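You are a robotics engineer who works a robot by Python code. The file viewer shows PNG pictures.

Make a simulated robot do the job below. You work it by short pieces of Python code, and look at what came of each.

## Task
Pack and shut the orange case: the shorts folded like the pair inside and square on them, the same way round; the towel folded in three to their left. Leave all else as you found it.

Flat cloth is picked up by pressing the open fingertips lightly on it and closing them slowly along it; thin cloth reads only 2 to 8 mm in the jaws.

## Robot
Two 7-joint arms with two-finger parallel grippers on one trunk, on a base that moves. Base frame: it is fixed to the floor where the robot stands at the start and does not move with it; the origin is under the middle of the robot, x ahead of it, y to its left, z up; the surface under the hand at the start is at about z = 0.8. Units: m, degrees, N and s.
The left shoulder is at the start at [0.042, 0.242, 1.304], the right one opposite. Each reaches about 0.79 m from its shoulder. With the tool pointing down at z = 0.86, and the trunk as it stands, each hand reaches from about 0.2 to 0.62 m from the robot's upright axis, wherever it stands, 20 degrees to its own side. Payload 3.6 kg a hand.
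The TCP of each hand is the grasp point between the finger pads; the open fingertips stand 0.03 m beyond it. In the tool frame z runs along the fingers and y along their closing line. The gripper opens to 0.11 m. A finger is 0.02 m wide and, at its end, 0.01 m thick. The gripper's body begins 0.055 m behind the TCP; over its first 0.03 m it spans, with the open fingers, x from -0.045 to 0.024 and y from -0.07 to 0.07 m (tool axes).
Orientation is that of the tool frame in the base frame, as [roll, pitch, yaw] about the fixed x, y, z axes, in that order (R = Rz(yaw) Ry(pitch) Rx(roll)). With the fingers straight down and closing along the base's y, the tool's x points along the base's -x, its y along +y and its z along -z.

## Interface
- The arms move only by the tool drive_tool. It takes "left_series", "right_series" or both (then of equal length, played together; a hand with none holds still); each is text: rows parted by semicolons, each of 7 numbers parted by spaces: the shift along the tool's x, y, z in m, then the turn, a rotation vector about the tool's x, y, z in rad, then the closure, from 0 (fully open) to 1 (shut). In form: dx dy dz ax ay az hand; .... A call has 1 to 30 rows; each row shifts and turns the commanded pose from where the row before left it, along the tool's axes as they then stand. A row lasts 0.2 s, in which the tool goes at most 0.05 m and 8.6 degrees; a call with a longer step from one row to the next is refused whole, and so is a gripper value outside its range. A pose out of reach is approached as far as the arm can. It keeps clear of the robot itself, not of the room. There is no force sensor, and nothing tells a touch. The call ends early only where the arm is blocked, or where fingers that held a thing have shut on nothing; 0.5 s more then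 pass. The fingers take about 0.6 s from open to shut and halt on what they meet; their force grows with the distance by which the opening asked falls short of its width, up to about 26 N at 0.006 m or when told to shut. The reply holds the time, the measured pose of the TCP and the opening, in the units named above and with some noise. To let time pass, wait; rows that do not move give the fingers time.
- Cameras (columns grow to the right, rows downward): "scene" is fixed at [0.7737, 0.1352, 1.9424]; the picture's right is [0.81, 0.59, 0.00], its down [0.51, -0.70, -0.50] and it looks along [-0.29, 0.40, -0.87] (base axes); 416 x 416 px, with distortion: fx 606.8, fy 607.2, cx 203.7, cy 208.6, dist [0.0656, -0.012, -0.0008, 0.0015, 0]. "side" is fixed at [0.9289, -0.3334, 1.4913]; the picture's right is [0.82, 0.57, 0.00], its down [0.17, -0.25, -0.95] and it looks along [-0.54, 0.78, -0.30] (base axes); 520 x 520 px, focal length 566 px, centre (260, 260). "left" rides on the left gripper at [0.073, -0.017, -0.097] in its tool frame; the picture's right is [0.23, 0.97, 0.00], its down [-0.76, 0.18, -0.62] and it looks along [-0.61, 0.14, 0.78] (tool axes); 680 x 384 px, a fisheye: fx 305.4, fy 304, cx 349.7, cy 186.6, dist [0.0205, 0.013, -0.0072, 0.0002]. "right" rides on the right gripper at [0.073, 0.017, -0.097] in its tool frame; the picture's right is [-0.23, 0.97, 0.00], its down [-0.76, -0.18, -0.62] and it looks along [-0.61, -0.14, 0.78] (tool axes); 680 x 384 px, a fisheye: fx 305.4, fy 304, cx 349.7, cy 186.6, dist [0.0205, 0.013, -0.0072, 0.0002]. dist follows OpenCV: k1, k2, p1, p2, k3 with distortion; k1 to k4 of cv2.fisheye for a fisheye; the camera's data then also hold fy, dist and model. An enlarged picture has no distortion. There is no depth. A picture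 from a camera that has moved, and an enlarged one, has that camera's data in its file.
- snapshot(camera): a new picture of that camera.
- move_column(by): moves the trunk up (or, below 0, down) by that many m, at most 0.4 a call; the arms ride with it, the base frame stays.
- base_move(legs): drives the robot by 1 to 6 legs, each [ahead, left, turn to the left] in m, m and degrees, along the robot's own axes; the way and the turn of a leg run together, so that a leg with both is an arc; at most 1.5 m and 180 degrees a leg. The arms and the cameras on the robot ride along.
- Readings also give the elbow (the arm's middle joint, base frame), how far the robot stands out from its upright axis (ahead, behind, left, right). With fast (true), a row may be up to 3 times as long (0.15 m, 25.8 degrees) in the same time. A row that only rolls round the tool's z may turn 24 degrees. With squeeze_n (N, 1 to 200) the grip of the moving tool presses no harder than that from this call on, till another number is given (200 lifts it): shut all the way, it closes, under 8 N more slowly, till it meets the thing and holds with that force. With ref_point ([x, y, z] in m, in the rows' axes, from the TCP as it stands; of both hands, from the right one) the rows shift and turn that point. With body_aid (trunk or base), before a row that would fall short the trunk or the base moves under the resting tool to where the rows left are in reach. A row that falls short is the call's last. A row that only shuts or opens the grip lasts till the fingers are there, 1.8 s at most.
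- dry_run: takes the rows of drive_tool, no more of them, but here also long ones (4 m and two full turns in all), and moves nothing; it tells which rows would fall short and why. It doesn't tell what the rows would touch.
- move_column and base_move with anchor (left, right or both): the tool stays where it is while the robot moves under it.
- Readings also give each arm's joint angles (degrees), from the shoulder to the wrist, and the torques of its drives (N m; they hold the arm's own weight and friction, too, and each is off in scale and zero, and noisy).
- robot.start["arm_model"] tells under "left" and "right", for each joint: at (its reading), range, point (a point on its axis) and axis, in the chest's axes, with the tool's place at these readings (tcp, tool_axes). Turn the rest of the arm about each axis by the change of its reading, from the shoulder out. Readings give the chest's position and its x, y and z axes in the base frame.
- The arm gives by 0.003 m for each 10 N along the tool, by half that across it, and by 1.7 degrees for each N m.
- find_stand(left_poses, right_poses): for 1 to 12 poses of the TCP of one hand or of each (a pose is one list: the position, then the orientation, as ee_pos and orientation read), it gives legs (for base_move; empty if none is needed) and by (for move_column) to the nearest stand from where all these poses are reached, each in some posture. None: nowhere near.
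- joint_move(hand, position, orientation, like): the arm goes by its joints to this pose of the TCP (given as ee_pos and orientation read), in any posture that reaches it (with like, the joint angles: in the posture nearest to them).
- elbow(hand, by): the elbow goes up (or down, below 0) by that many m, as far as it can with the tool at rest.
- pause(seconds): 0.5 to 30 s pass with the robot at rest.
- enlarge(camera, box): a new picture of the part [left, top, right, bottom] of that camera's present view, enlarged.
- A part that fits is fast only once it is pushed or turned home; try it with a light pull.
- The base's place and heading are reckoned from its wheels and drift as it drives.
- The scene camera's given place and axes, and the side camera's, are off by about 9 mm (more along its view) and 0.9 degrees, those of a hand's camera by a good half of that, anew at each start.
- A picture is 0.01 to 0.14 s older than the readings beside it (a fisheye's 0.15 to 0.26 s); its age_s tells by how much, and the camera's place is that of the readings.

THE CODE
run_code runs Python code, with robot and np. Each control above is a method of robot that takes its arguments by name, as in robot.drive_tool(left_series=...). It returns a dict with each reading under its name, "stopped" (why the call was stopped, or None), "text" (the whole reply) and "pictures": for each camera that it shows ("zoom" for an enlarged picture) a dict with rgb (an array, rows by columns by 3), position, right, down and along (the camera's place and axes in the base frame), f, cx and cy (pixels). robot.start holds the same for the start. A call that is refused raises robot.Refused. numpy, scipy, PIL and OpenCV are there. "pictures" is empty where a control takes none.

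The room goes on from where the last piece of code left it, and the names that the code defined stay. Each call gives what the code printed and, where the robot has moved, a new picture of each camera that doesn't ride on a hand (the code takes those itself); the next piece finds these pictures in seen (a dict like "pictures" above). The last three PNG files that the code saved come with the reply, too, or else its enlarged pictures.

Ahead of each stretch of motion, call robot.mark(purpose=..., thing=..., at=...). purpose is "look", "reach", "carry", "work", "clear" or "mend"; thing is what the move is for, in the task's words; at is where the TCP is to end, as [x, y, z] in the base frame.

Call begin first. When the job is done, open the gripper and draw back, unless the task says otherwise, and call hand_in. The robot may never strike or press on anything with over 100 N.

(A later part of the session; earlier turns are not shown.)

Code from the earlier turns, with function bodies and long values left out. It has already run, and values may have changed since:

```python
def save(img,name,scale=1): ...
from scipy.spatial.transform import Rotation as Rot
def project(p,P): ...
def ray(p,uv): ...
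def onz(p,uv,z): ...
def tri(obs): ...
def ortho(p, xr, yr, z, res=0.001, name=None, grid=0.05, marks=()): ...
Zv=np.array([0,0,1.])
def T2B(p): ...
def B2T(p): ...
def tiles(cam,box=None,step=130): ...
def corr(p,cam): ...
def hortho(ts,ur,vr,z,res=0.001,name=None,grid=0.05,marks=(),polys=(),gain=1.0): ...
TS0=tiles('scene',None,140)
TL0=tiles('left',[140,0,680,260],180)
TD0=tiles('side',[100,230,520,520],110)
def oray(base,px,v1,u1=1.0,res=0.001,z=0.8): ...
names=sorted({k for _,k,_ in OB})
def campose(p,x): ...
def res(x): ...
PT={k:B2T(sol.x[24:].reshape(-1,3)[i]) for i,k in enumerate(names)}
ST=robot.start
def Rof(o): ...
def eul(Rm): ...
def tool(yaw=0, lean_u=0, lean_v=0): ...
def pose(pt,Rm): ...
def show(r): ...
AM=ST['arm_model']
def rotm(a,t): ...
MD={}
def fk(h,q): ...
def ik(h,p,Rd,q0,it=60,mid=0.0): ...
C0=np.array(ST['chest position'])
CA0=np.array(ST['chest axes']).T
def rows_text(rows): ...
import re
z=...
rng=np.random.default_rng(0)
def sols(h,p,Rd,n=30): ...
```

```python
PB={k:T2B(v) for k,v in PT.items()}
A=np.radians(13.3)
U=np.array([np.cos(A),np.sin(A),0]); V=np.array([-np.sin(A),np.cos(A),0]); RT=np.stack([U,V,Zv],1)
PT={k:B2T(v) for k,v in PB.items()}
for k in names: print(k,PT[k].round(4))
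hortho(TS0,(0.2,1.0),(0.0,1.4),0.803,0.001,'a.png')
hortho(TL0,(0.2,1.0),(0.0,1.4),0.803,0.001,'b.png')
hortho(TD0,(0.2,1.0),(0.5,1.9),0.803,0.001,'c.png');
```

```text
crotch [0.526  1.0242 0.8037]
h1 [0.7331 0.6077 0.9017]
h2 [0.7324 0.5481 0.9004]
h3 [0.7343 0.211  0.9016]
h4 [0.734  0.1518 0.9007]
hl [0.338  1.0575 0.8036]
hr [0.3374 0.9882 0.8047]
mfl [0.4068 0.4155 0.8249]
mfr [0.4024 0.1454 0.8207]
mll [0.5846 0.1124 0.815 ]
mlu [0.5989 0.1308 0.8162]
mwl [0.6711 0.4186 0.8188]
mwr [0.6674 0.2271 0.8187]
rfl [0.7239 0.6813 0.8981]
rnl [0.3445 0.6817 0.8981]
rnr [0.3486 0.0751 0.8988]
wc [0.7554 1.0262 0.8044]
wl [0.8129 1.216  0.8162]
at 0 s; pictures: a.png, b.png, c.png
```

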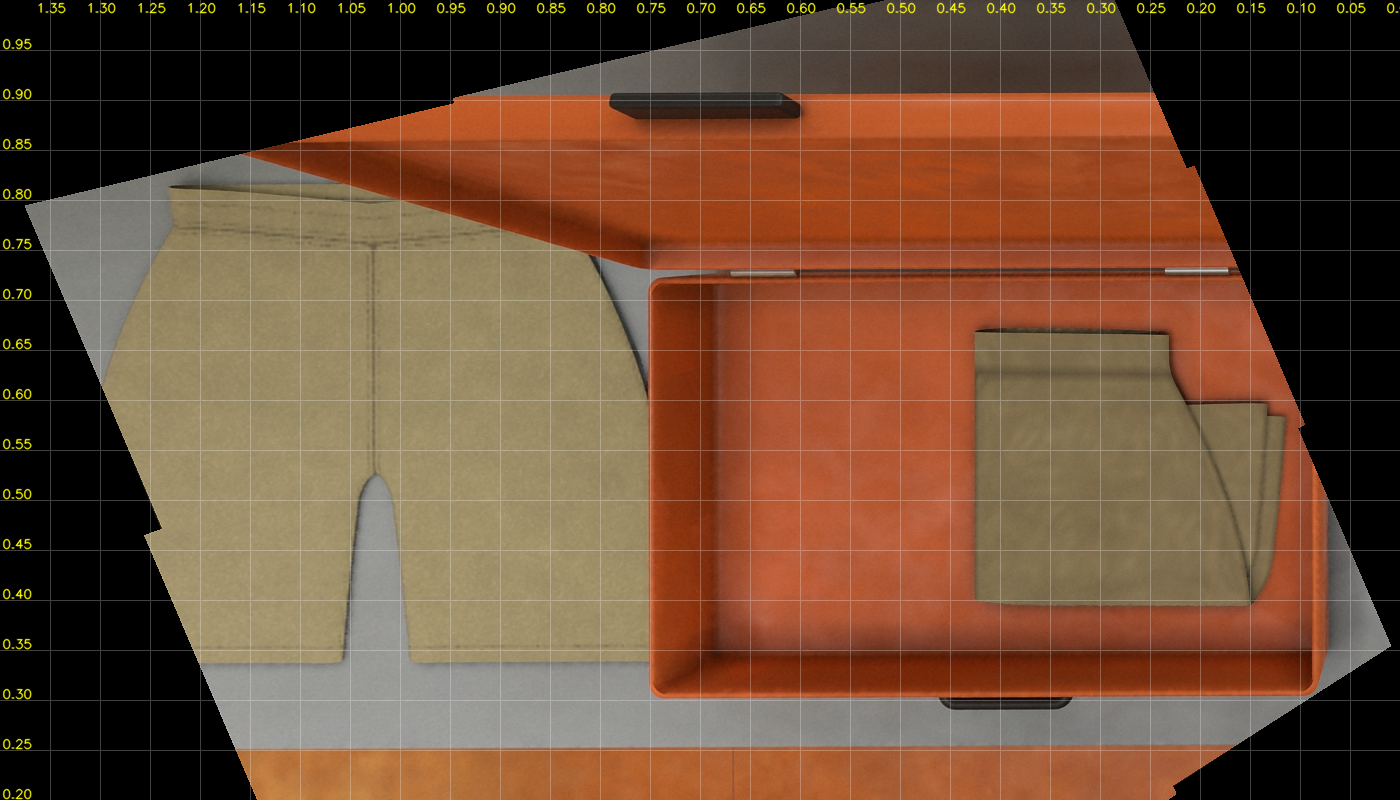

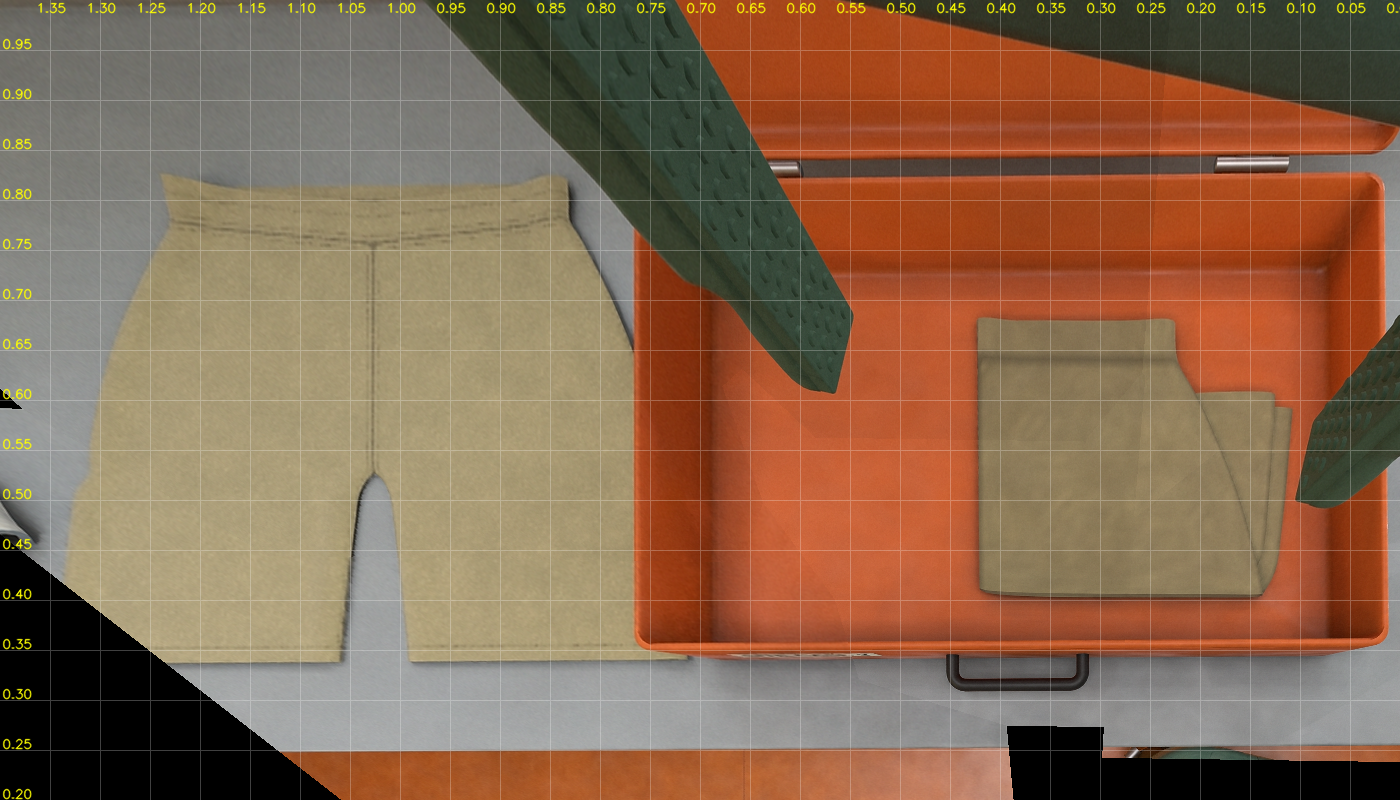

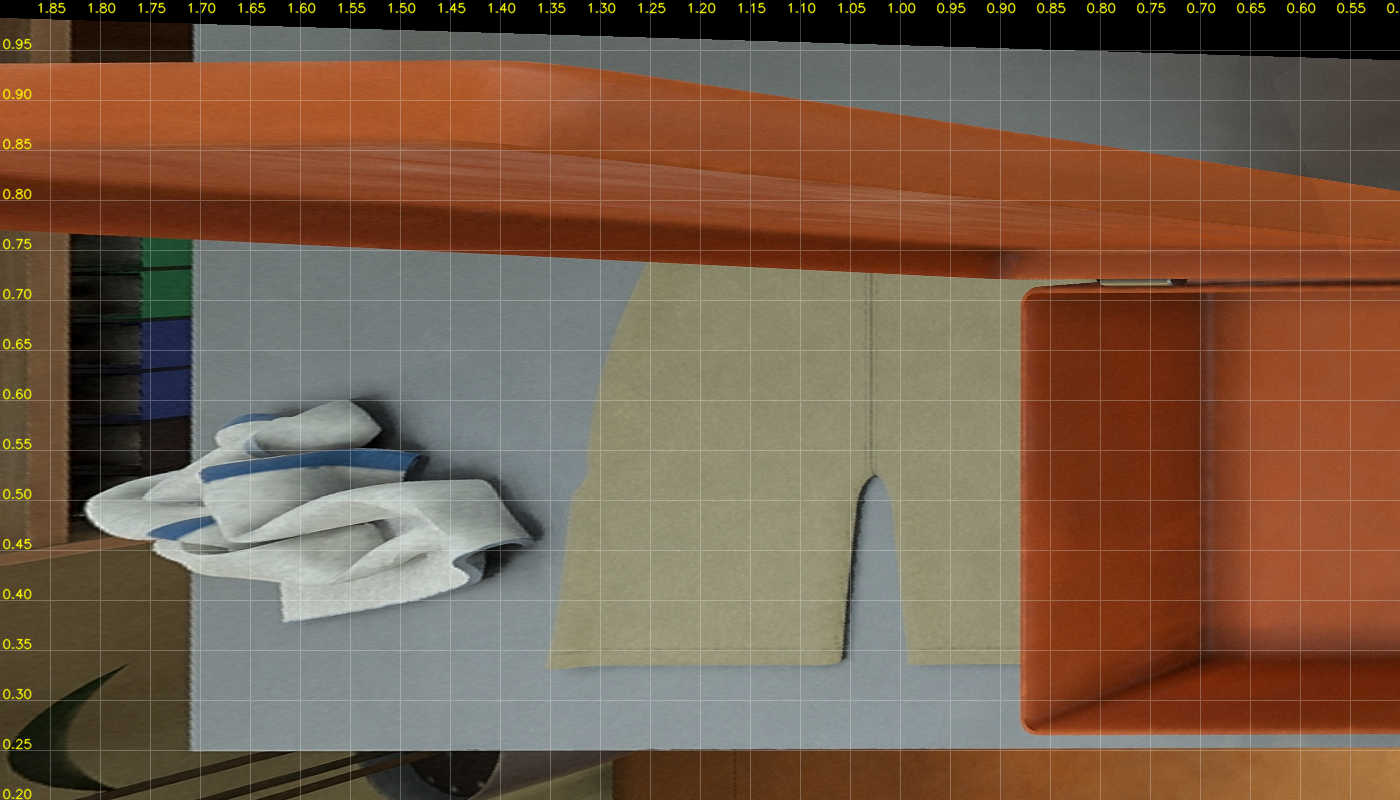

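```python
def chest(st,h=-0.17):
    # st = (u,v,heading rel. table in deg) -> chest position and axes in base frame (estimate)
    pit=np.radians(3.6+max(0,-h)*12); Rz=Rot.from_euler('z',A+np.radians(st[2])).as_matrix()
    return T2B([st[0],st[1],0])+Rz@np.array([0.363*np.sin(pit),0,1.3055+h]), Rz@Rot.from_euler('y',pit).as_matrix()
def segd(a,b,c,d):
    t=np.linspace(0,1,8)[:,None]; P=a+(b-a)*t; Q=c+(d-c)*t
    return np.linalg.norm(P[:,None]-Q[None],axis=-1).min()
def links(h,q):
    P,Rm,pts,_=fk(h,q); return [(pts[1],pts[3],0.055),(pts[3],pts[5],0.05),(pts[5],P-0.07*Rm[:,2],0.065)]
def bodyclear(L):
    m=9
    for i,(a,b,r) in enumerate(L):
        t=np.linspace(0.5 if i==0 else 0,1,6)[:,None]; P=a+(b-a)*t
        zz=np.clip(P[:,2],-0.9,0.05); e=np.sqrt((P[:,0]/0.135)**2+(P[:,1]/0.17)**2+((P[:,2]-zz)/0.1)**2)
        m=min(m,((e-1)*0.145-r).min())
    return m
def margin(h,q): return np.degrees(np.minimum(q-MD[h]['rng'][:,0],MD[h]['rng'][:,1]-q))
def manifold(h,p,Rd,q0,n=40,step=0.12):
    q,e=ik(h,p,Rd,q0,120)
    if e>1e-3: return []
    out=[q]
    for sg in(1,-1):
        qq=q.copy(); prev=None
        for _ in range(n):
            P,Rm,pts,axs=fk(h,qq); J=np.vstack([np.cross(axs,P-pts).T,0.2*axs.T]); nv=np.linalg.svd(J)[2][-1]
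            if prev is None: nv=nv*sg
            elif nv@prev<0: nv=-nv
            prev=nv; q2,e=ik(h,p,Rd,qq+step*nv,10)
            if e>1e-3 or np.abs(q2-qq).max()<0.02: break
            qq=q2; out.append(qq)
    return out
QL=np.radians([45,26,-56,64,76,-94,57])
for q in sols('right',CA0.T@(np.array([0.5,-0.24,0.83])-C0),CA0.T@Rof([180,0,180]),16): print(np.degrees(q).round(0))
```

```text
[  81.   24. -130.   64.  114.  -52.   54.]
[ 86. -20. 144.  64.  55.  43. 132.]
[  70.   30. -107.   64. -116.   66. -157.]
[  31.   -3.    4.   64.   32. -112.   34.]
[  31.   -6.   10.   64.   26. -111.   30.]
[  72.   29. -111.   64.  102.  -63.   58.]
[  67.   30. -101.   64. -121.   69. -159.]
[ 33.  10. -18.  64. 162. 109. 156.]
[ 34. -15.  26.  64. 121. 107. 130.]
at 0 s; pictures: none, as the robot has not moved
```

```python
def cands(h,pt,Rd,ch,branches=(-1,1)):
    c,ca=ch; p=ca.T@(T2B(pt)-c); Rr=ca.T@Rd; out=[]
    seeds={-1:[np.radians([55,28,-70,64,85,-85,58])],1:[np.radians([60,30,-86,64,-125,78,-130]),np.radians([60,30,-86,64,-125,78,20]),np.radians([60,30,-86,64,-125,78,130])]}
    for b in branches:
        for s in seeds[b]:
            M=manifold(h,p,Rr,s,14,0.2)
            if M:
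                for q in M:
                    L=links(h,q); ez=min((c+ca@L[0][1])[2],9)
                    out.append((q,L,min(margin(h,q).min(),40),bodyclear(L),ez))
                break
    return out
def best2(pl,Rl,pr,Rr,ch,bl=(-1,),br=(-1,)):
    CL=cands('left',pl,Rl,ch,bl); CR=cands('right',pr,Rr,ch,br); best=None
    CL=[c for c in CL if c[4]>0.95]; CR=[c for c in CR if c[4]>0.95]
    for a in CL[::2]:
        for b in CR[::2]:
            s0=min(a[2]/300,b[2]/300,a[3],b[3])
            if best is not None and s0<best[0]: continue
            d=min(segd(x[0],x[1],y[0],y[1])-x[2]-y[2] for x in a[1] for y in b[1])
            s=min(s0,d)
            if best is None or s>best[0]: best=(s,d,a,b)
    return best
import time as _t
t0=_t.time()
keys={'start':((0.745,1.208,0.83),(0.36,1.302,0.83)),'end':((0.745,0.87,0.86),(0.36,0.78,0.86))}
for kn,(pw,ph) in keys.items():
  for hd in (-15,-30,-45):
    for vb in np.arange(0.8,1.55,0.1) if kn=='start' else np.arange(0.6,1.25,0.1):
        b=best2(pw,tool(0,10),ph,tool(),chest((0.06,vb,hd)))
        if b and b[0]>0.0: print(kn,hd,round(vb,2),round(b[0],3),round(b[1],3),np.degrees(b[2][0]).round(0),np.degrees(b[3][0]).round(0))
print(_t.time()-t0)
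```

```text
start -15 1.2 0.007 0.007 [  96.    7. -133.   37.  139.  -69.   59.] [  66.  -20.  -90.   85.  103. -121.  129.]
start -30 1.3 0.026 0.042 [ 74.  23. -67.  50.  88. -99.  85.] [  66.  -15.  -90.   92.  104. -122.  118.]
start -45 1.4 0.033 0.087 [  73.   33.  -66.   54.   90. -101.   95.] [  66.  -13.  -88.   91.  104. -123.   99.]
end -15 0.7 0.023 0.075 [  73.   37.  -63.   62.   94. -102.   67.] [  79.  -16.  -93.   92.  111. -112.  130.]
end -15 0.8 0.072 0.133 [  77.   23.  -66.   53.   91. -102.   73.] [  79.    2.  -92.  110.  111. -113.  130.]
end -15 0.9 0.075 0.152 [  89.    3. -101.   26.  115.  -85.   65.] [  73.   21.  -85.  121.  112. -122.  125.]
end -30 0.8 0.036 0.122 [  69.   52.  -63.   78.   97. -103.   85.] [  72.  -12.  -88.   97.  110. -123.  120.]
end -30 0.9 0.078 0.19 [  74.   36.  -66.   66.   94. -105.   89.] [  90.    4. -100.  108.  111.  -98.  105.]
end -30 1.0 0.098 0.21 [  91.   17. -101.   42.  113.  -86.   82.] [  72.   21.  -81.  112.  112. -121.  100.]
end -45 0.9 0.042 0.158 [  65.   63.  -62.   86.   99. -101.   96.] [  71.  -10.  -86.   95.  110. -124.  101.]
end -45 1.0 0.076 0.233 [  71.   46.  -65.   72.   96. -106.  100.] [ 89.   3. -98.  97. 112. -99.  81.]
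end -45 1.1 0.094 0.226 [  78.   25.  -66.   44.   91. -103.   93.] [ 89.  14. -97.  94. 113. -98.  65.]
2.1511335372924805
at 0 s; pictures: none, as the robot has not moved
```

```python
keys={'start':((0.745,1.208,0.83),(0.36,1.302,0.83),np.arange(0.95,1.25,0.05)),'up':((0.745,1.18,0.93),(0.36,1.19,1.02),np.arange(0.95,1.25,0.05)),'over':((0.745,0.90,0.93),(0.36,0.91,1.02),np.arange(0.65,0.95,0.05)),'end':((0.745,0.87,0.86),(0.36,0.78,0.86),np.arange(0.6,0.95,0.05))}
for hh in (-0.15,):
 for hd in (30,45):
  for kn,(pw,ph,vs) in keys.items():
    for vb in vs:
        b=best2(ph,tool(),pw,tool(0,10),chest((0.05,vb,hd),hh),(-1,),(1,))
        if b and b[0]>0.0: print(hh,kn,hd,round(vb,2),round(b[0],3),round(b[1],3),np.degrees(b[2][0]).round(0),np.degrees(b[3][0]).round(0))
```

```text
-0.15 start 30 1.1 0.076 0.197 [  66.   17.  -83.  106.  102. -117.   95.] [  90.   14. -119.   35.  -96.   73. -149.]
-0.15 start 30 1.15 0.084 0.211 [  77.    9.  -97.  104.  102. -103.   99.] [  87.   28. -104.   51. -115.   78. -146.]
-0.15 start 30 1.2 0.069 0.191 [  77.    1.  -98.  101.  103. -103.  104.] [  80.   38.  -89.   61. -129.   84. -148.]
-0.15 start 30 1.25 0.053 0.162 [  76.   -7.  -99.   96.  103. -104.  107.] [  79.   46.  -89.   67. -129.   83. -150.]
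-0.15 up 30 1.05 0.066 0.131 [  94.    7.  -79.  108.  137. -126.  116.] [ 101.   14. -120.   38.  -96.   84. -152.]
-0.15 up 30 1.1 0.066 0.13 [ 100.   -1.  -83.  104.  135. -117.  115.] [  98.   27. -105.   54. -114.   89. -149.]
-0.15 up 30 1.15 0.045 0.108 [ 110.   -9.  -91.   99.  136. -102.  109.] [  92.   37.  -91.   64. -129.   97. -152.]
-0.15 up 30 1.2 0.016 0.077 [ 112.  -18.  -91.   92.  137. -100.  109.] [  91.   46.  -90.   71. -129.   97. -153.]
-0.15 over 30 0.75 0.049 0.119 [  94.   10.  -79.  109.  137. -126.  114.] [  98.    7. -121.   27.  -94.   86. -157.]
-0.15 over 30 0.8 0.073 0.136 [  99.    2.  -83.  106.  135. -117.  114.] [  98.   23. -105.   49. -113.   89. -150.]
-0.15 over 30 0.85 0.056 0.119 [ 100.   -6.  -83.  101.  135. -117.  117.] [  92.   34.  -91.   60. -129.   97. -152.]
-0.15 over 30 0.9 0.028 0.09 [112. -15. -92.  95. 136. -99. 109.] [  92.   43.  -90.   69. -129.   97. -152.]
-0.15 end 30 0.75 0.042 0.046 [  69.  -10.  -88.   95.  106. -122.  115.] [  85.   16.  -90.   35. -128.   88. -154.]
-0.15 end 30 0.8 0.013 0.041 [  68.  -19.  -89.   88.  105. -122.  117.] [  84.   28.  -90.   52. -129.   89. -150.]
-0.15 start 45 1.0 0.086 0.223 [  78.   10.  -93.   88.  104. -101.   65.] [  81.   27.  -88.   40. -129.   86. -144.]
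-0.15 start 45 1.05 0.077 0.233 [  78.    6.  -94.   90.  104. -102.   73.] [  80.   39.  -88.   57. -130.   86. -139.]
-0.15 start 45 1.1 0.066 0.232 [  77.   -0.  -95.   91.  104. -103.   80.] [  78.   49.  -87.   68. -131.   86. -138.]
-0.15 start 45 1.15 0.053 0.2 [  76.   -7.  -97.   90.  104. -104.   86.] [  77.   57.  -87.   75. -131.   84. -138.]
-0.15 start 45 1.2 0.032 0.164 [  64.  -13.  -88.   87.  100. -120.   94.] [  74.   65.  -86.   81. -130.   82. -139.]
-0.15 start 45 1.25 0.008 0.127 [  62.  -21.  -90.   83.   98. -120.   97.] [  72.   73.  -85.   85. -127.   79. -141.]
-0.15 up 45 0.95 0.076 0.178 [ 101.    5.  -86.   95.  134. -115.   84.] [  92.   26.  -90.   42. -129.   98. -149.]
-0.15 up 45 1.0 0.065 0.176 [ 102.   -2.  -86.   96.  134. -114.   90.] [  92.   38.  -90.   59. -131.   99. -144.]
-0.15 up 45 1.05 0.048 0.151 [ 108.   -8.  -91.   94.  135. -105.   90.] [  91.   48.  -89.   70. -132.   99. -143.]
-0.15 up 45 1.1 0.023 0.115 [114. -16. -94.  91. 138. -97.  90.] [  90.   57.  -88.   78. -132.   99. -143.]
-0.15 over 45 0.65 0.075 0.16 [  92.    6.  -76.   95.  135. -131.   91.] [  97.   18. -113.   30. -104.   89. -150.]
-0.15 over 45 0.7 0.07 0.181 [ 101.    1.  -86.   96.  134. -115.   88.] [  92.   34.  -90.   53. -130.   98. -145.]
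-0.15 over 45 0.75 0.056 0.162 [ 102.   -6.  -86.   95.  134. -113.   93.] [  91.   44.  -90.   66. -131.   99. -143.]
-0.15 over 45 0.8 0.034 0.129 [ 109.  -13.  -90.   93.  136. -105.   93.] [  90.   54.  -89.   75. -132.   99. -143.]
-0.15 over 45 0.85 0.008 0.091 [ 107.  -21.  -87.   89.  135. -108.   99.] [  89.   62.  -88.   82. -132.   99. -144.]
-0.15 end 45 0.65 0.044 0.091 [  80.  -10.  -96.   91.  108. -106.   91.] [  84.   26.  -89.   40. -129.   89. -146.]
-0.15 end 45 0.7 0.02 0.085 [  73.  -17.  -92.   88.  106. -114.   97.] [  83.   38.  -89.   57. -130.   90. -141.]
at 0 s; pictures: none, as the robot has not moved
```

```python
LAST=dict(robot.start)
def upd(r,verbose=True):
    global LAST
    LAST=dict(LAST); LAST.update({k:v for k,v in r.items() if k!='pictures'})
    if verbose: status(r)
    return r
def stance():
    x,y,hd=LAST['robot x, y, heading']; t=B2T(np.array([x,y,0])); return np.array([t[0],t[1],hd-np.degrees(A)])
def status(r=None):
    print('t',LAST['time'],'stopped',LAST['stopped'],'stance',stance().round(3),'chest',LAST['chest position'],'pitch',round(np.degrees(np.arcsin(-LAST['chest axes'][0][2])),1),'out',LAST['stands out'])
    for h in('left','right'):
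        print(' ',h,B2T(np.array(LAST[h+'_ee_pos'])).round(4),'z',(RT.T@Rof(LAST[h+'_orientation']))[:,2].round(2),'x',(RT.T@Rof(LAST[h+'_orientation']))[:,0].round(2),'w',LAST[h+'_grip_width'],'q',LAST[h+'_joint angles'],'elb',B2T(np.array(LAST[h+'_elbow'])).round(2))
def leg(a,b):
    # stance a -> stance b as one constant twist
    th=np.radians(b[2]-a[2]); c,s=np.cos(np.radians(a[2])),np.sin(np.radians(a[2]))
    d=np.array([[c,s],[-s,c]])@(np.array(b[:2])-np.array(a[:2]))
    if abs(th)>1e-4:
        Vm=np.array([[np.sin(th),-(1-np.cos(th))],[1-np.cos(th),np.sin(th)]])/th; d=np.linalg.solve(Vm,d)
    return [float(d[0]),float(d[1]),float(np.degrees(th))]
s0=stance(); s1=(-0.09,0.17,35); s2=(-0.05,1.08,35)
legs=[leg(s0,s1),leg(s1,s2)]; print(legs)
robot.mark(purpose='reach',thing='shorts',at=[float(a) for a in T2B([0.735,1.21,0.83])])
r=upd(robot.base_move(legs=legs)); print(r['text'])
zl=robot.snapshot(camera='left')['pictures']['left']; zr=robot.snapshot(camera='right')['pictures']['right']
save(zl['rgb'],'a.png',2); save(zr['rgb'],'b.png',2)
```

```text
[[-0.05884358785897257, 0.18945190811494536, 48.2], [0.5547206388510116, 0.7224853028489407, 0.0]]
t 8.5 stopped None stance [-0.038  1.072 35.6  ] chest [-0.2705, 1.0555, 1.3054] pitch 3.6 out [0.47, 0.31, 0.62, 0.31]
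  left [-0.0417  1.5666  1.2263] z [-0.   -0.01 -1.  ] x [-0.82 -0.58  0.01] w 0.11 q [-19.2, 87.4, 48.8, 129.3, 164.0, -145.3, 98.8] elb [-0.31  1.56  1.3 ]
  right [0.2897 1.3278 1.3238] z [-0. -0. -1.] x [-0.82 -0.57  0.  ] w 0.11 q [129.3, 6.5, -98.7, 79.7, -91.8, 113.8, -145.7] elb [0.35 1.05 1.48]
time: 8.5
left_ee_pos: [-0.401, 1.515, 1.2263]
left_orientation: [-179.6, -0.4, -131.5]
left_grip_width: 0.11
left_joint angles: [-19.2, 87.4, 48.8, 129.3, 164.0, -145.3, 98.8]
left_joint torques: [6.12, 10.83, 4.37, -1.42, -0.14, 0.05, 0.01]
left_elbow: [-0.66, 1.4519, 1.3039]
right_ee_pos: [-0.0235, 1.3588, 1.3238]
right_orientation: [-179.8, -0.2, -131.9]
right_grip_width: 0.11
right_joint angles: [129.3, 6.5, -98.7, 79.7, -91.8, 113.8, -145.7]
right_joint torques: [14.19, 4.21, 4.83, -2.91, 0.15, -0.19, 0.27]
right_elbow: [0.099, 1.099, 1.4841]
trunk travel left (down, up): [-0.419, 0.344]
robot x, y, heading: [-0.2833, 1.0344, 48.9]
stands out: [0.47, 0.31, 0.62, 0.31]
chest position: [-0.2705, 1.0555, 1.3054]
chest axes: [[0.6592, 0.7494, -0.0623], [-0.7508, 0.6605, -0.0002], [0.041, 0.0469, 0.9981]]
at 9 s; pictures: scene, side, a.png, b.png
```

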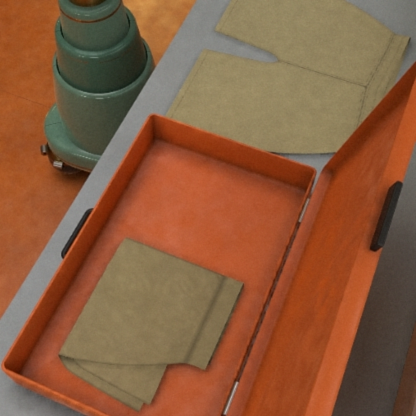

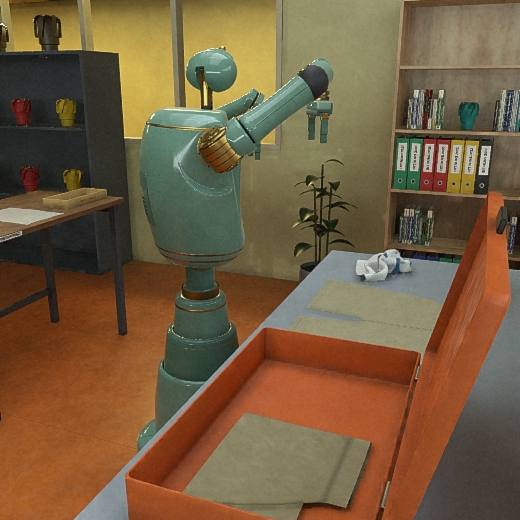

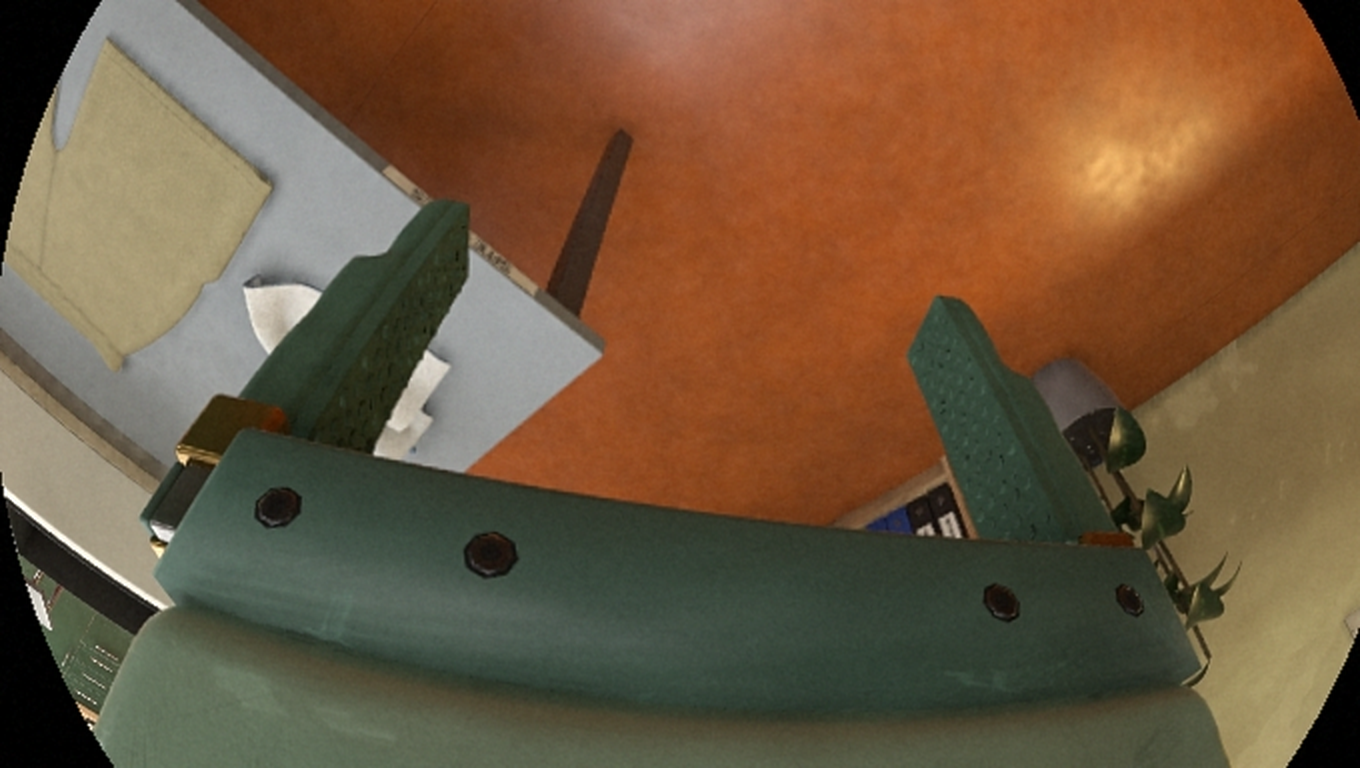

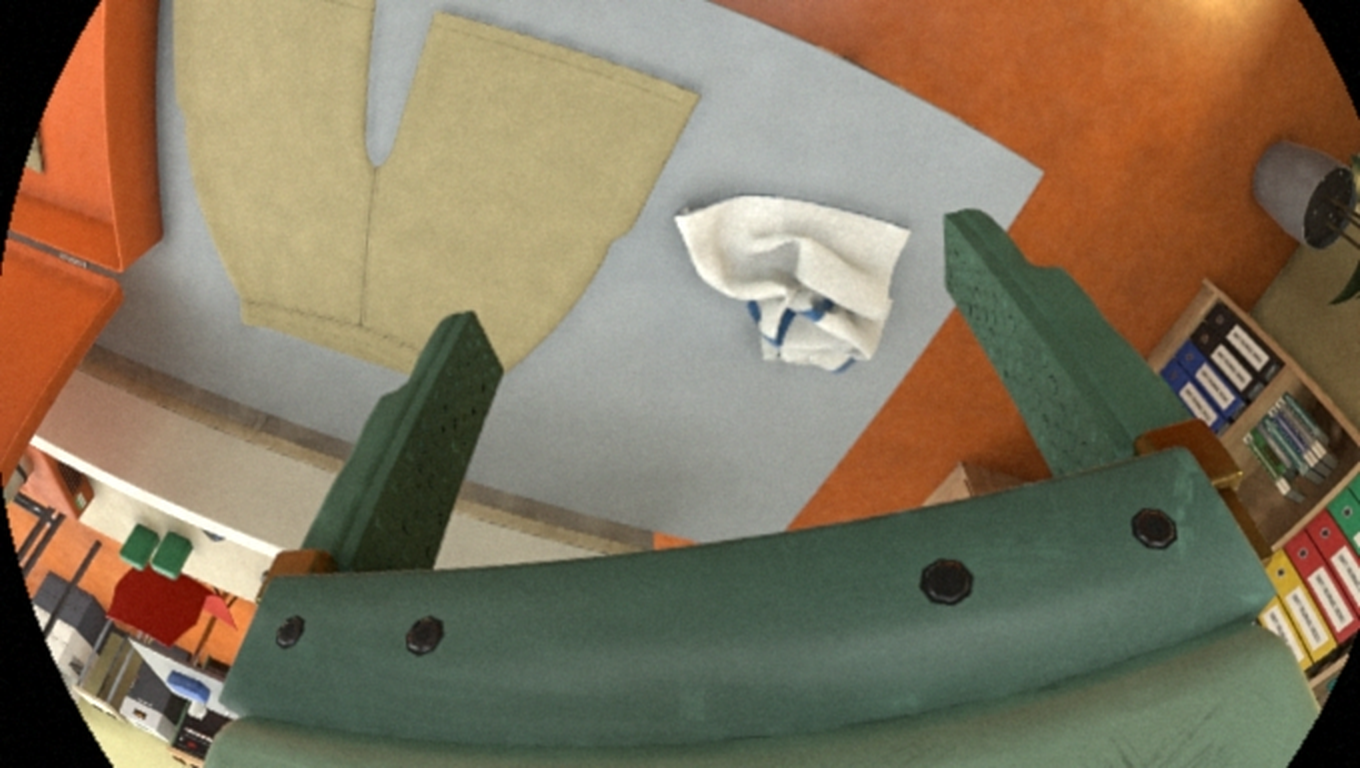

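```python
TR1=tiles('right',[60,0,560,260],130); TL1=tiles('left',[0,0,360,240],130)
hortho(TR1,(0.2,1.0),(0.6,1.8),0.803,0.001,'a.png')
hortho(TL1,(0.2,1.0),(0.6,1.8),0.803,0.001,'b.png')
z=robot.enlarge(camera='right',box=[330,80,470,200])['pictures']['zoom']; save(z['rgb'][::-1,::-1].copy(),'c.png',1.7); ZT1=z
```

```text
at 9 s; pictures: a.png, b.png, c.png
```

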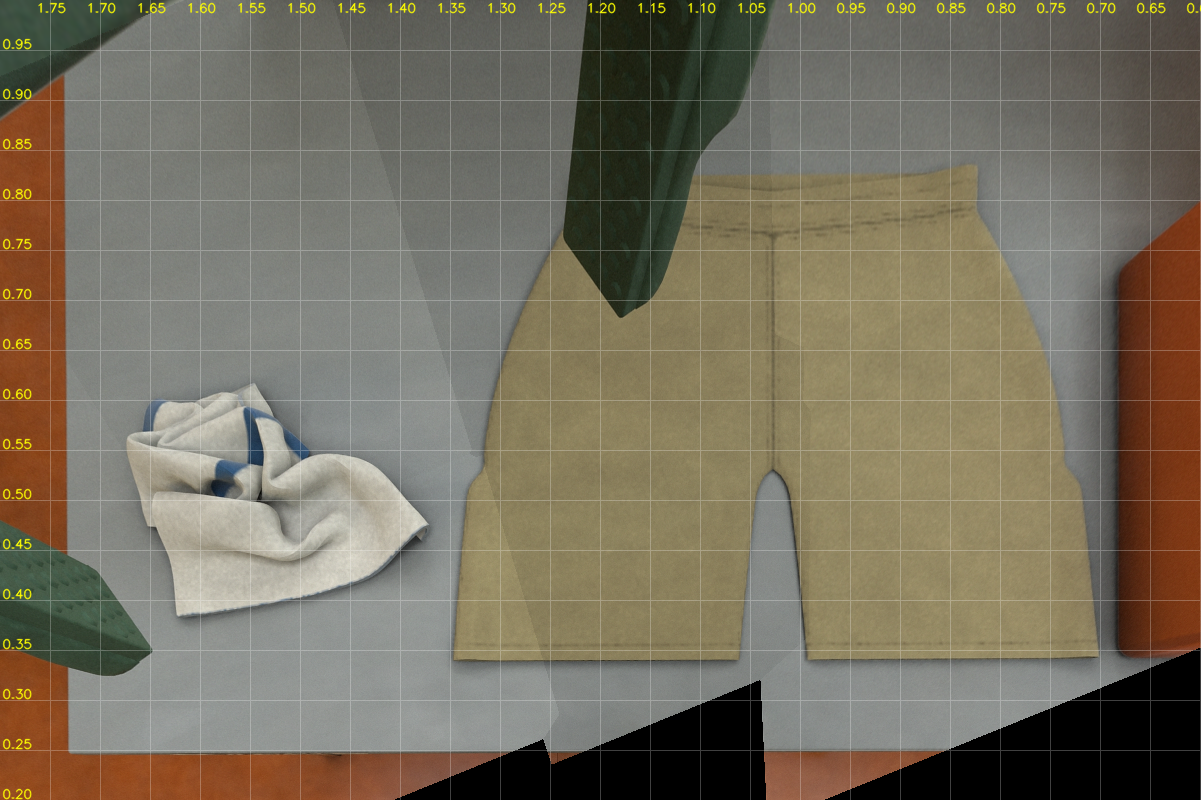

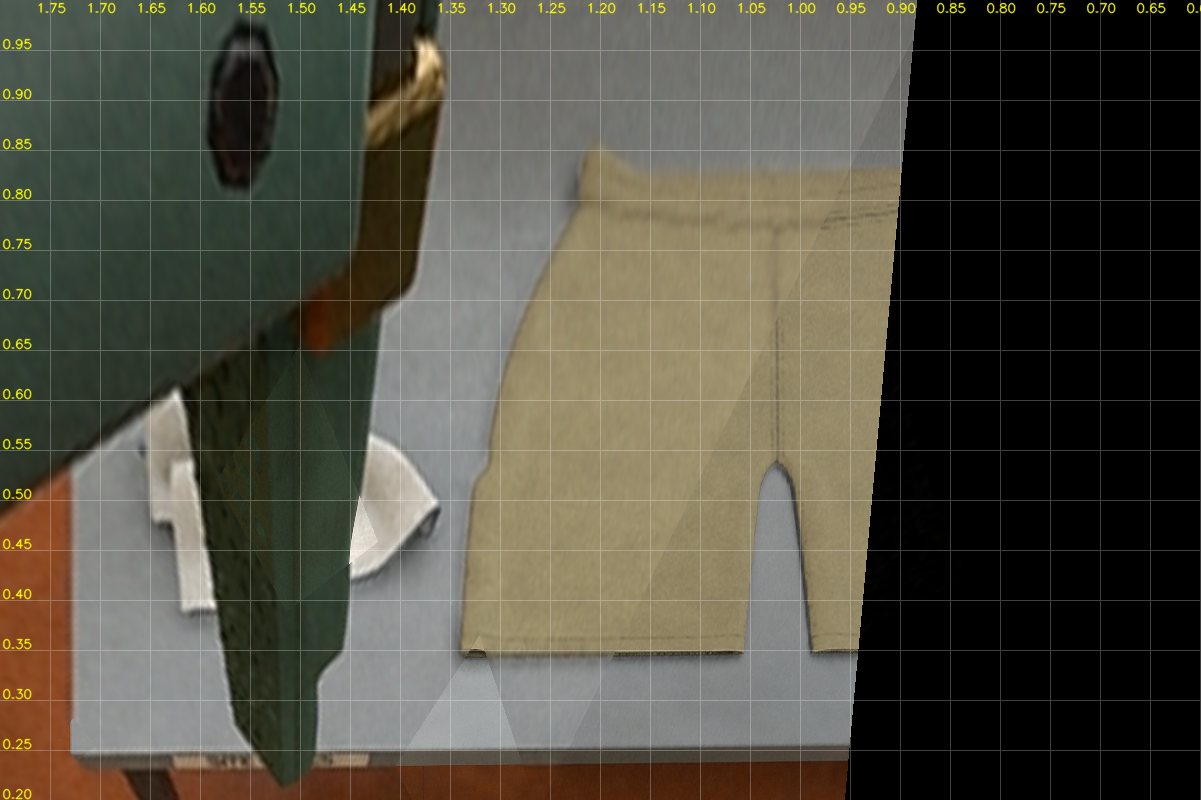

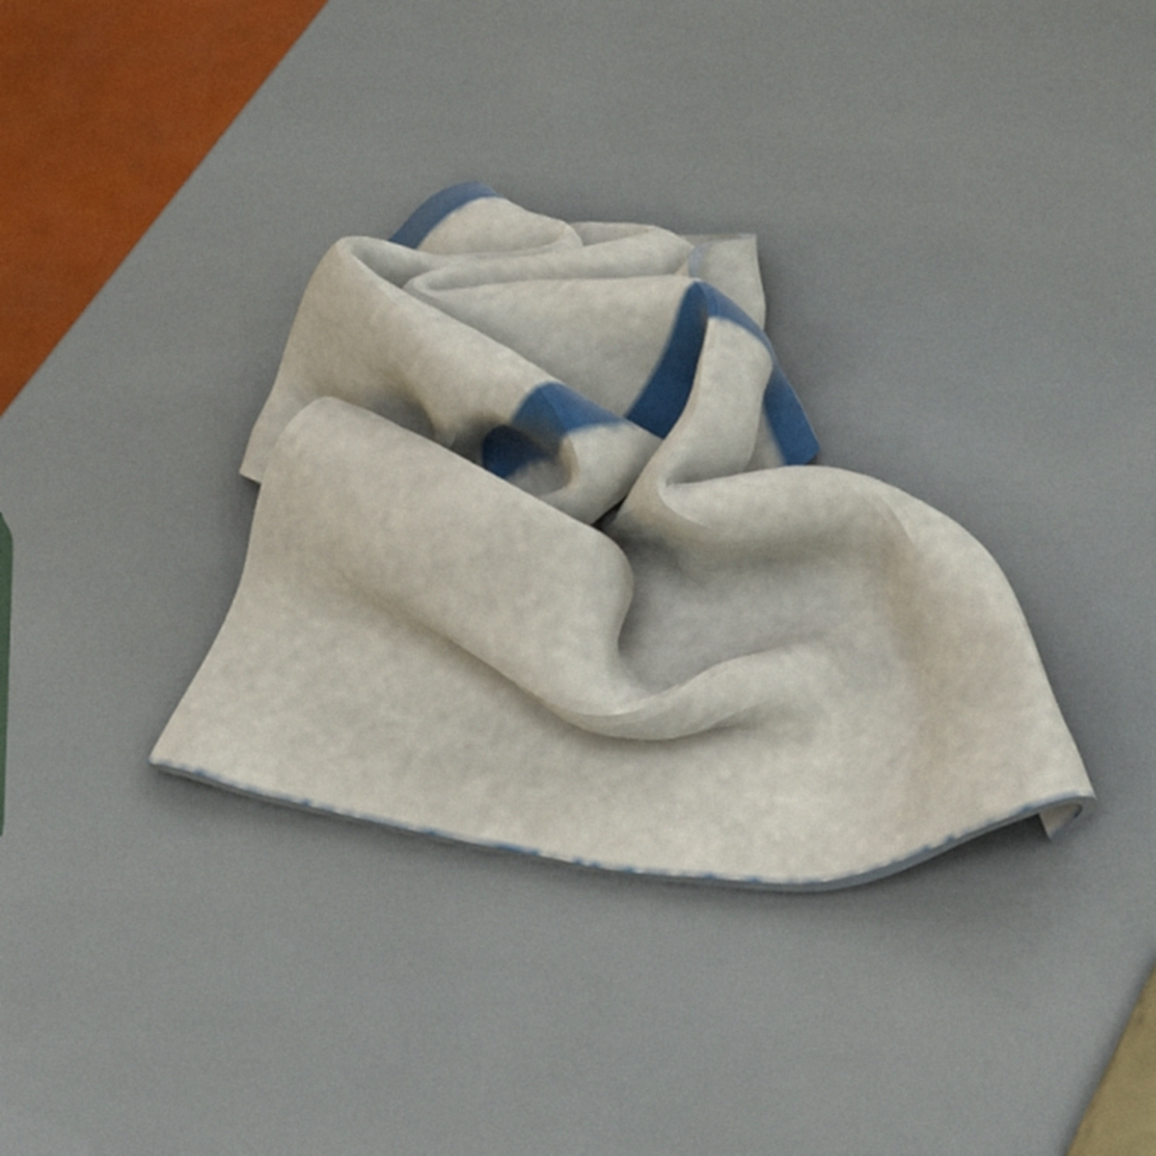

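```python
zz=robot.enlarge(camera='side',box=[120,100,320,320])['pictures']['zoom']; save(zz['rgb'],'a.png',2); zz=corr(zz,'side')
def atv(p,uv,v):
    o,d=ray(p,uv); o=B2T(o); d=B2T(d); return o+d*(v-o[1])/d[1]
D=corr(seen['side'],'side')
for uv in [(244,240),(241,200),(236,257),(200,265),(236,335),(218,290),(153,240),(141,150)]:
    print(uv,atv(D,uv,1.05).round(3),atv(D,uv,1.12).round(3))
```

```text
(244, 240) [0.131 1.05  1.007] [0.101 1.12  0.986]
(241, 200) [0.123 1.05  1.135] [0.092 1.12  1.12 ]
(236, 257) [0.102 1.05  0.948] [0.07  1.12  0.924]
(200, 265) [-0.03   1.05   0.905] [-0.067  1.12   0.879]
(236, 335) [0.097 1.05  0.672] [0.065 1.12  0.636]
(218, 290) [0.034 1.05  0.825] [-0.     1.12   0.796]
(153, 240) [-0.206  1.05   0.974] [-0.252  1.12   0.951]
(141, 150) [-0.23   1.05   1.275] [-0.276  1.12   1.265]
at 9 s; pictures: a.png
```

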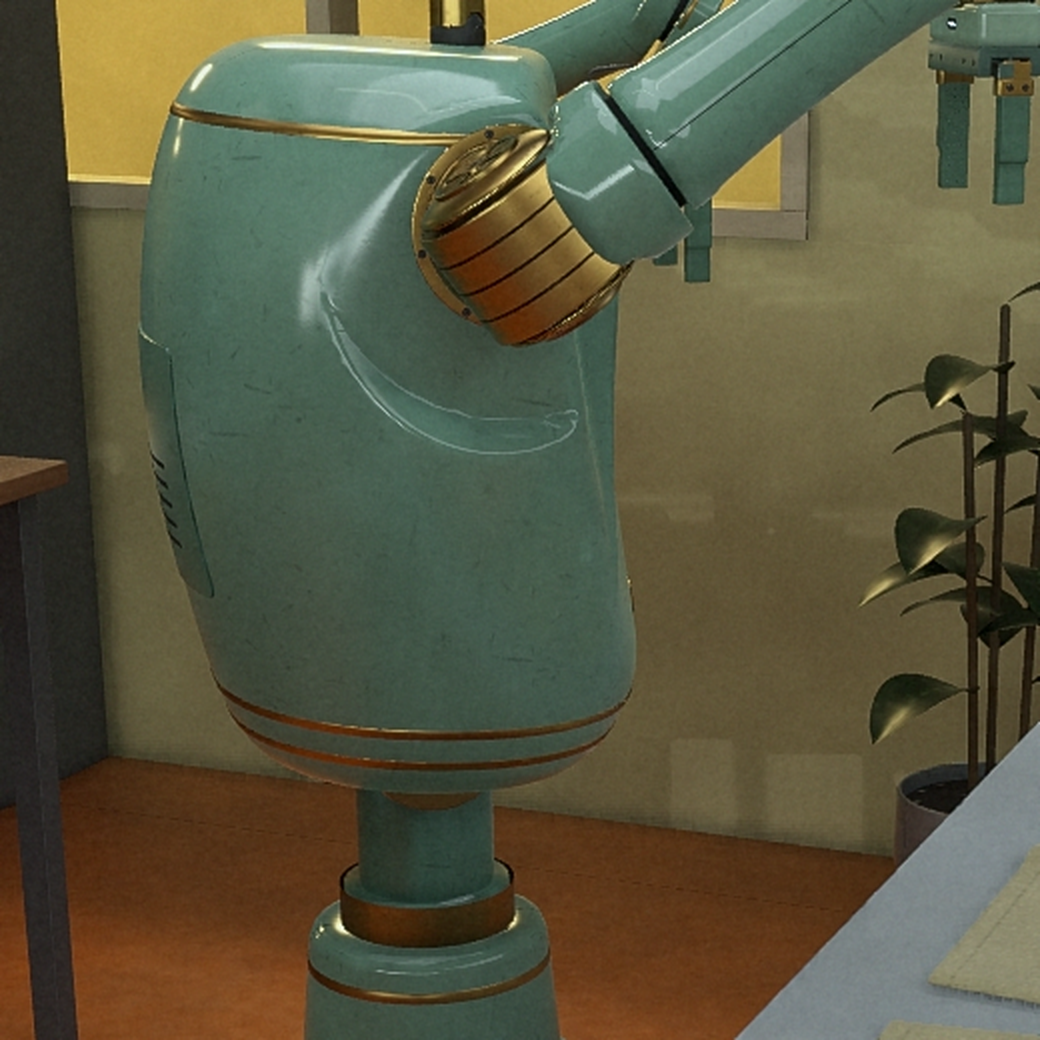

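```python
from scipy.spatial.transform import Slerp
CMD={}
def meas(h): return B2T(np.array(LAST[h+'_ee_pos'])),Rof(LAST[h+'_orientation'])
CL={'left':0.0,'right':0.0}
def sync(*hs):
    for h in hs or ('left','right'): CMD[h]=meas(h)
def clo(w): return float(np.clip(1-w/0.11,0,1))
def seq(h,wps,smooth=True):
    # wps: (n rows, pos or None, R or None, closure or None); returns absolute per-row poses
    p,Rm=CMD[h]; c=CL[h]; out=[]
    for n,p2,R2,c2 in wps:
        p2=p if p2 is None else np.array(p2,float); R2=Rm if R2 is None else R2; c2=c if c2 is None else c2
        rv=Rot.from_matrix(Rm.T@R2).as_rotvec()
        for i in range(1,n+1):
            t=i/n; out.append([p+(p2-p)*t,Rm@Rot.from_rotvec(rv*t).as_matrix(),c+(c2-c)*t])
        p,Rm,c=p2,R2,c2
    if smooth and len(out)>2:
        P=np.array([CMD[h][0]]+[o[0] for o in out]); Q=P.copy(); Q[1:-1]=0.25*P[:-2]+0.5*P[1:-1]+0.25*P[2:]
        for o,q in zip(out,Q[1:]): o[0]=q
    return out
def torows(h,S,start=None):
    p,Rm=start or CMD[h]; rows=[]
    for p2,R2,c in S:
        rows.append(list(Rm.T@T2B(p2-p))+list(Rot.from_matrix(Rm.T@R2).as_rotvec())+[min(1,max(0,c))]); p,Rm=p2,R2
    return rows
def go(L=None,R=None,dry=False,smooth=True,verbose=True,raw=False,**kw):
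    S={h:(w if raw else seq(h,w,smooth)) for h,w in(('left',L),('right',R)) if w is not None}
    n=max(len(s) for s in S.values())
    for s in S.values():
        while len(s)<n: s.append(list(s[-1]))
    args={h+'_series':rows_text(torows(h,s)) for h,s in S.items()}
    if dry:
        r=robot.dry_run(**args); print('DRY',n,'rows, max step',{h:(round(max(np.linalg.norm(x[:3]) for x in torows(h,s)),3),round(np.degrees(max(np.linalg.norm(x[3:6]) for x in torows(h,s))),1)) for h,s in S.items()},r['text']); return r
    r=robot.drive_tool(**args,**kw); upd(r,verbose)
    for h,s in S.items():
        CMD[h]=(s[-1][0],s[-1][1]); CL[h]=s[-1][2]
        if verbose: print('  err',h,(meas(h)[0]-CMD[h][0]).round(4),np.degrees(Rot.from_matrix(meas(h)[1]@CMD[h][1].T).magnitude()).round(1),'tq',LAST[h+'_joint torques'])
    if r['stopped']: print('STOPPED',r['text']); sync()
    return r
def mark(purpose,thing,pt): robot.mark(purpose=purpose,thing=thing,at=[round(float(a),4) for a in T2B(pt)])
def drive(*sts,**kw):
    a=stance(); legs=[]
    for b in sts: legs.append(leg(a,b)); a=b
    r=upd(robot.base_move(legs=legs,**kw)); sync(); return r
mark('reach','shorts',[0.735,1.21,0.83])
drive((0.055,1.08,35))
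r=upd(robot.move_column(by=-0.15)); sync()
go(L=[(14,(0.362,1.302,0.90),tool(),0.5),(3,(0.362,1.302,0.83),None,None)],R=[(14,(0.735,1.21,0.90),tool(0,10),0.5),(3,(0.735,1.21,0.83),None,None)],dry=True);
```

```text
t 10.2 stopped None stance [ 0.054  1.085 34.7  ] chest [-0.1837, 1.0843, 1.3054] pitch 3.5 out [0.47, 0.29, 0.62, 0.31]
  left [0.0552 1.5749 1.2263] z [-0.   -0.01 -1.  ] x [-0.82 -0.57  0.01] w 0.11 q [-19.2, 87.4, 48.8, 129.3, 164.0, -145.3, 98.8] elb [-0.21  1.58  1.3 ]
  right [0.3838 1.3325 1.3243] z [ 0.   -0.01 -1.  ] x [-0.83 -0.56  0.  ] w 0.11 q [129.2, 6.5, -98.7, 79.7, -91.8, 113.8, -145.7] elb [0.44 1.05 1.48]
t 12.6 stopped None stance [ 0.054  1.085 34.7  ] chest [-0.1549, 1.1146, 1.1557] pitch 10.2 out [0.47, 0.29, 0.62, 0.32]
  left [0.0684 1.5833 1.0632] z [-0.05 -0.04 -1.  ] x [-0.82 -0.57  0.06] w 0.11 q [-67.6, 84.7, 101.2, 132.7, 164.3, -142.7, 96.5] elb [-0.2   1.59  1.16]
  right [0.3843 1.3316 1.175 ] z [ 0. -0. -1.] x [-0.83 -0.56  0.  ] w 0.11 q [137.0, 9.0, -95.0, 88.8, -90.6, 112.8, -137.5] elb [0.48 1.06 1.34]
DRY 17 rows, max step {'left': (np.float64(0.031), np.float64(2.5)), 'right': (np.float64(0.033), np.float64(2.5))} left hand would fall short: row 11, 12, 13, 14, 15, 16, 17 (row 11: joint 1, 2 at its end (1 is at the shoulder); short by 0.024 m and 2.0 degrees; another posture of the arm reaches the last pose; with body_aid the robot looks for a place from which the rows are in reach)
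at 13 s; pictures: scene, side
```

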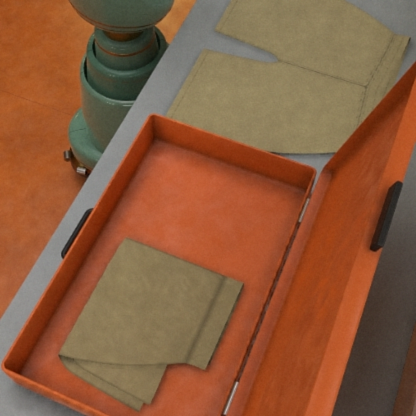

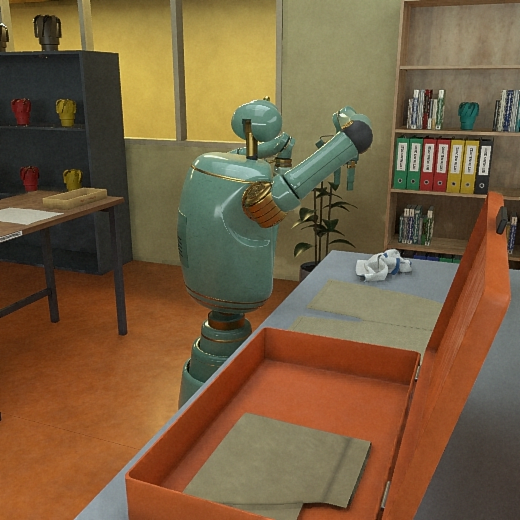

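```python
def chest(st,h=-0.15):
    pit=np.radians(max(0,3.6-h*44)); Rz=Rot.from_euler('z',A+np.radians(st[2])).as_matrix()
    return T2B([st[0],st[1],0])+Rz@np.array([0.363*np.sin(pit),0,1.3055+h]), Rz@Rot.from_euler('y',pit).as_matrix()
print(chest(stance())[0],LAST['chest position'])
st=stance()
for kn,pw,ph,dv in [('pre',(0.735,1.21,0.90),(0.36,1.302,0.93),0),('start',(0.735,1.21,0.83),(0.36,1.302,0.83),0),('up',(0.735,1.185,0.92),(0.36,1.20,1.0),0)]+[(k,a,b,dv) for dv in(-0.28,-0.31,-0.34) for k,a,b in [('over',(0.735,1.185+dv,0.92),(0.36,1.20+dv,1.0)),('end',(0.735,0.87,0.86),(0.36,0.785,0.86))]]:
    b=best2(ph,tool(),pw,tool(0,5),chest(st+np.array([0,dv,0])),(-1,),(1,))
    if b: print(kn,dv,round(b[0],3),round(b[1],3),np.degrees(b[2][0]).round(0),np.degrees(b[3][0]).round(0))
go(R=[(14,(0.735,1.21,0.90),tool(0,0),0.5),(3,(0.735,1.21,0.83),None,None)],dry=True);
```

```text
[-0.15388711  1.11637066  1.1555    ] [-0.1549, 1.1146, 1.1557]
pre 0 0.095 0.237 [  90.   15.  -86.  114.  121. -117.  103.] [ 100.   34. -103.   65. -116.   91. -141.]
start 0 0.093 0.236 [  81.   15.  -95.  109.  102. -105.   94.] [  85.   32.  -88.   59. -129.   91. -143.]
up 0 0.062 0.146 [ 101.   -3.  -84.  108.  132. -118.  116.] [  95.   40.  -89.   71. -129.  102. -146.]
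over -0.28 0.062 0.146 [ 101.   -3.  -84.  108.  132. -118.  116.] [  95.   40.  -89.   71. -129.  102. -146.]
over -0.31 0.062 0.146 [ 101.   -3.  -84.  108.  132. -118.  116.] [  95.   40.  -89.   71. -129.  102. -146.]
end -0.31 0.012 0.061 [  71.  -19.  -91.   93.  106. -125.  119.] [  88.   39.  -88.   68. -129.   94. -143.]
over -0.34 0.062 0.146 [ 101.   -3.  -84.  108.  132. -118.  116.] [  95.   40.  -89.   71. -129.  102. -146.]
end -0.34 0.03 0.076 [  72.  -14.  -90.   98.  107. -125.  118.] [  89.   33.  -89.   62. -129.   94. -144.]
DRY 17 rows, max step {'right': (np.float64(0.033), np.float64(2.4))} every row is in reach
at 13 s; pictures: scene, side
```

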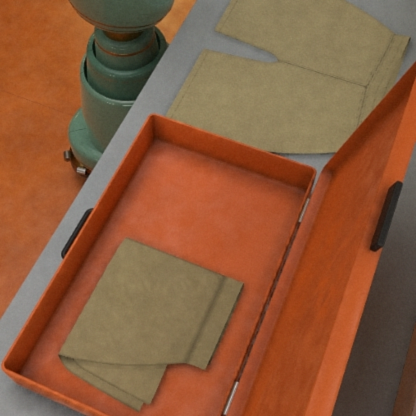

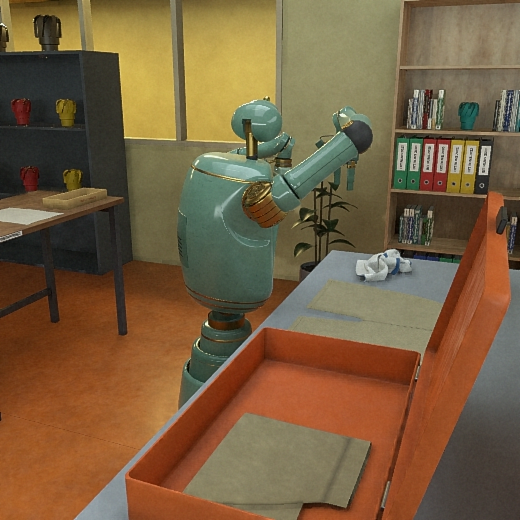

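```python
mark('reach','shorts',[0.735,1.212,0.83])
go(R=[(2,(0.41,1.32,1.16),None,0.1),(10,(0.72,1.215,0.93),tool(),0.5),(2,(0.735,1.212,0.90),None,clo(0.05))])
mark('reach','shorts',[0.362,1.305,0.83])
ps=pose((0.362,1.305,0.95),tool())
r=upd(robot.joint_move(hand='left',position=ps[:3],orientation=ps[3:],like=[90,15,-86,114,121,-117,103])); sync('left')
TR2=tiles('right',[160,20,520,260],180); TL2=tiles('left',[160,20,520,260],180)
hortho(TR2,(0.6,0.9),(1.0,1.4),0.805,0.0004,'a.png',grid=0.02)
hortho(TL2,(0.22,0.52),(1.1,1.5),0.805,0.0004,'b.png',grid=0.02);
```

```text
t 16.0 stopped None stance [ 0.054  1.085 34.7  ] chest [-0.1543, 1.1151, 1.1556] pitch 10.2 out [0.68, 0.29, 0.62, 0.45]
  left [0.0692 1.5836 1.0624] z [-0.05 -0.04 -1.  ] x [-0.82 -0.57  0.06] w 0.11 q [-67.6, 84.7, 101.1, 132.7, 164.3, -142.7, 96.5] elb [-0.19  1.59  1.16]
  right [0.7346 1.2121 0.8985] z [ 0. -0. -1.] x [-1. -0.  0.] w 0.05 q [104.0, 30.0, -112.8, 57.4, -101.6, 88.6, -146.5] elb [0.57 0.99 1.16]
  err right [-0.0004  0.0001 -0.0015] 0.1 tq [19.29, 1.05, 4.72, -0.99, 0.11, -0.21, 0.28]
t 21.1 stopped None stance [ 0.054  1.085 34.7  ] chest [-0.1541, 1.1149, 1.1564] pitch 10.2 out [0.69, 0.29, 0.35, 0.45]
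  left [0.3621 1.3053 0.95  ] z [-0. -0. -1.] x [-1. -0.  0.] w 0.11 q [95.2, 15.1, -87.6, 113.3, 123.7, -113.7, 100.7] elb [0.21 1.55 1.13]
  right [0.7354 1.2119 0.8982] z [-0. -0. -1.] x [-1.  0.  0.] w 0.05 q [103.4, 30.0, -111.9, 57.1, -102.5, 89.0, -146.7] elb [0.57 0.99 1.16]
at 21 s; pictures: scene, side, a.png, b.png
```

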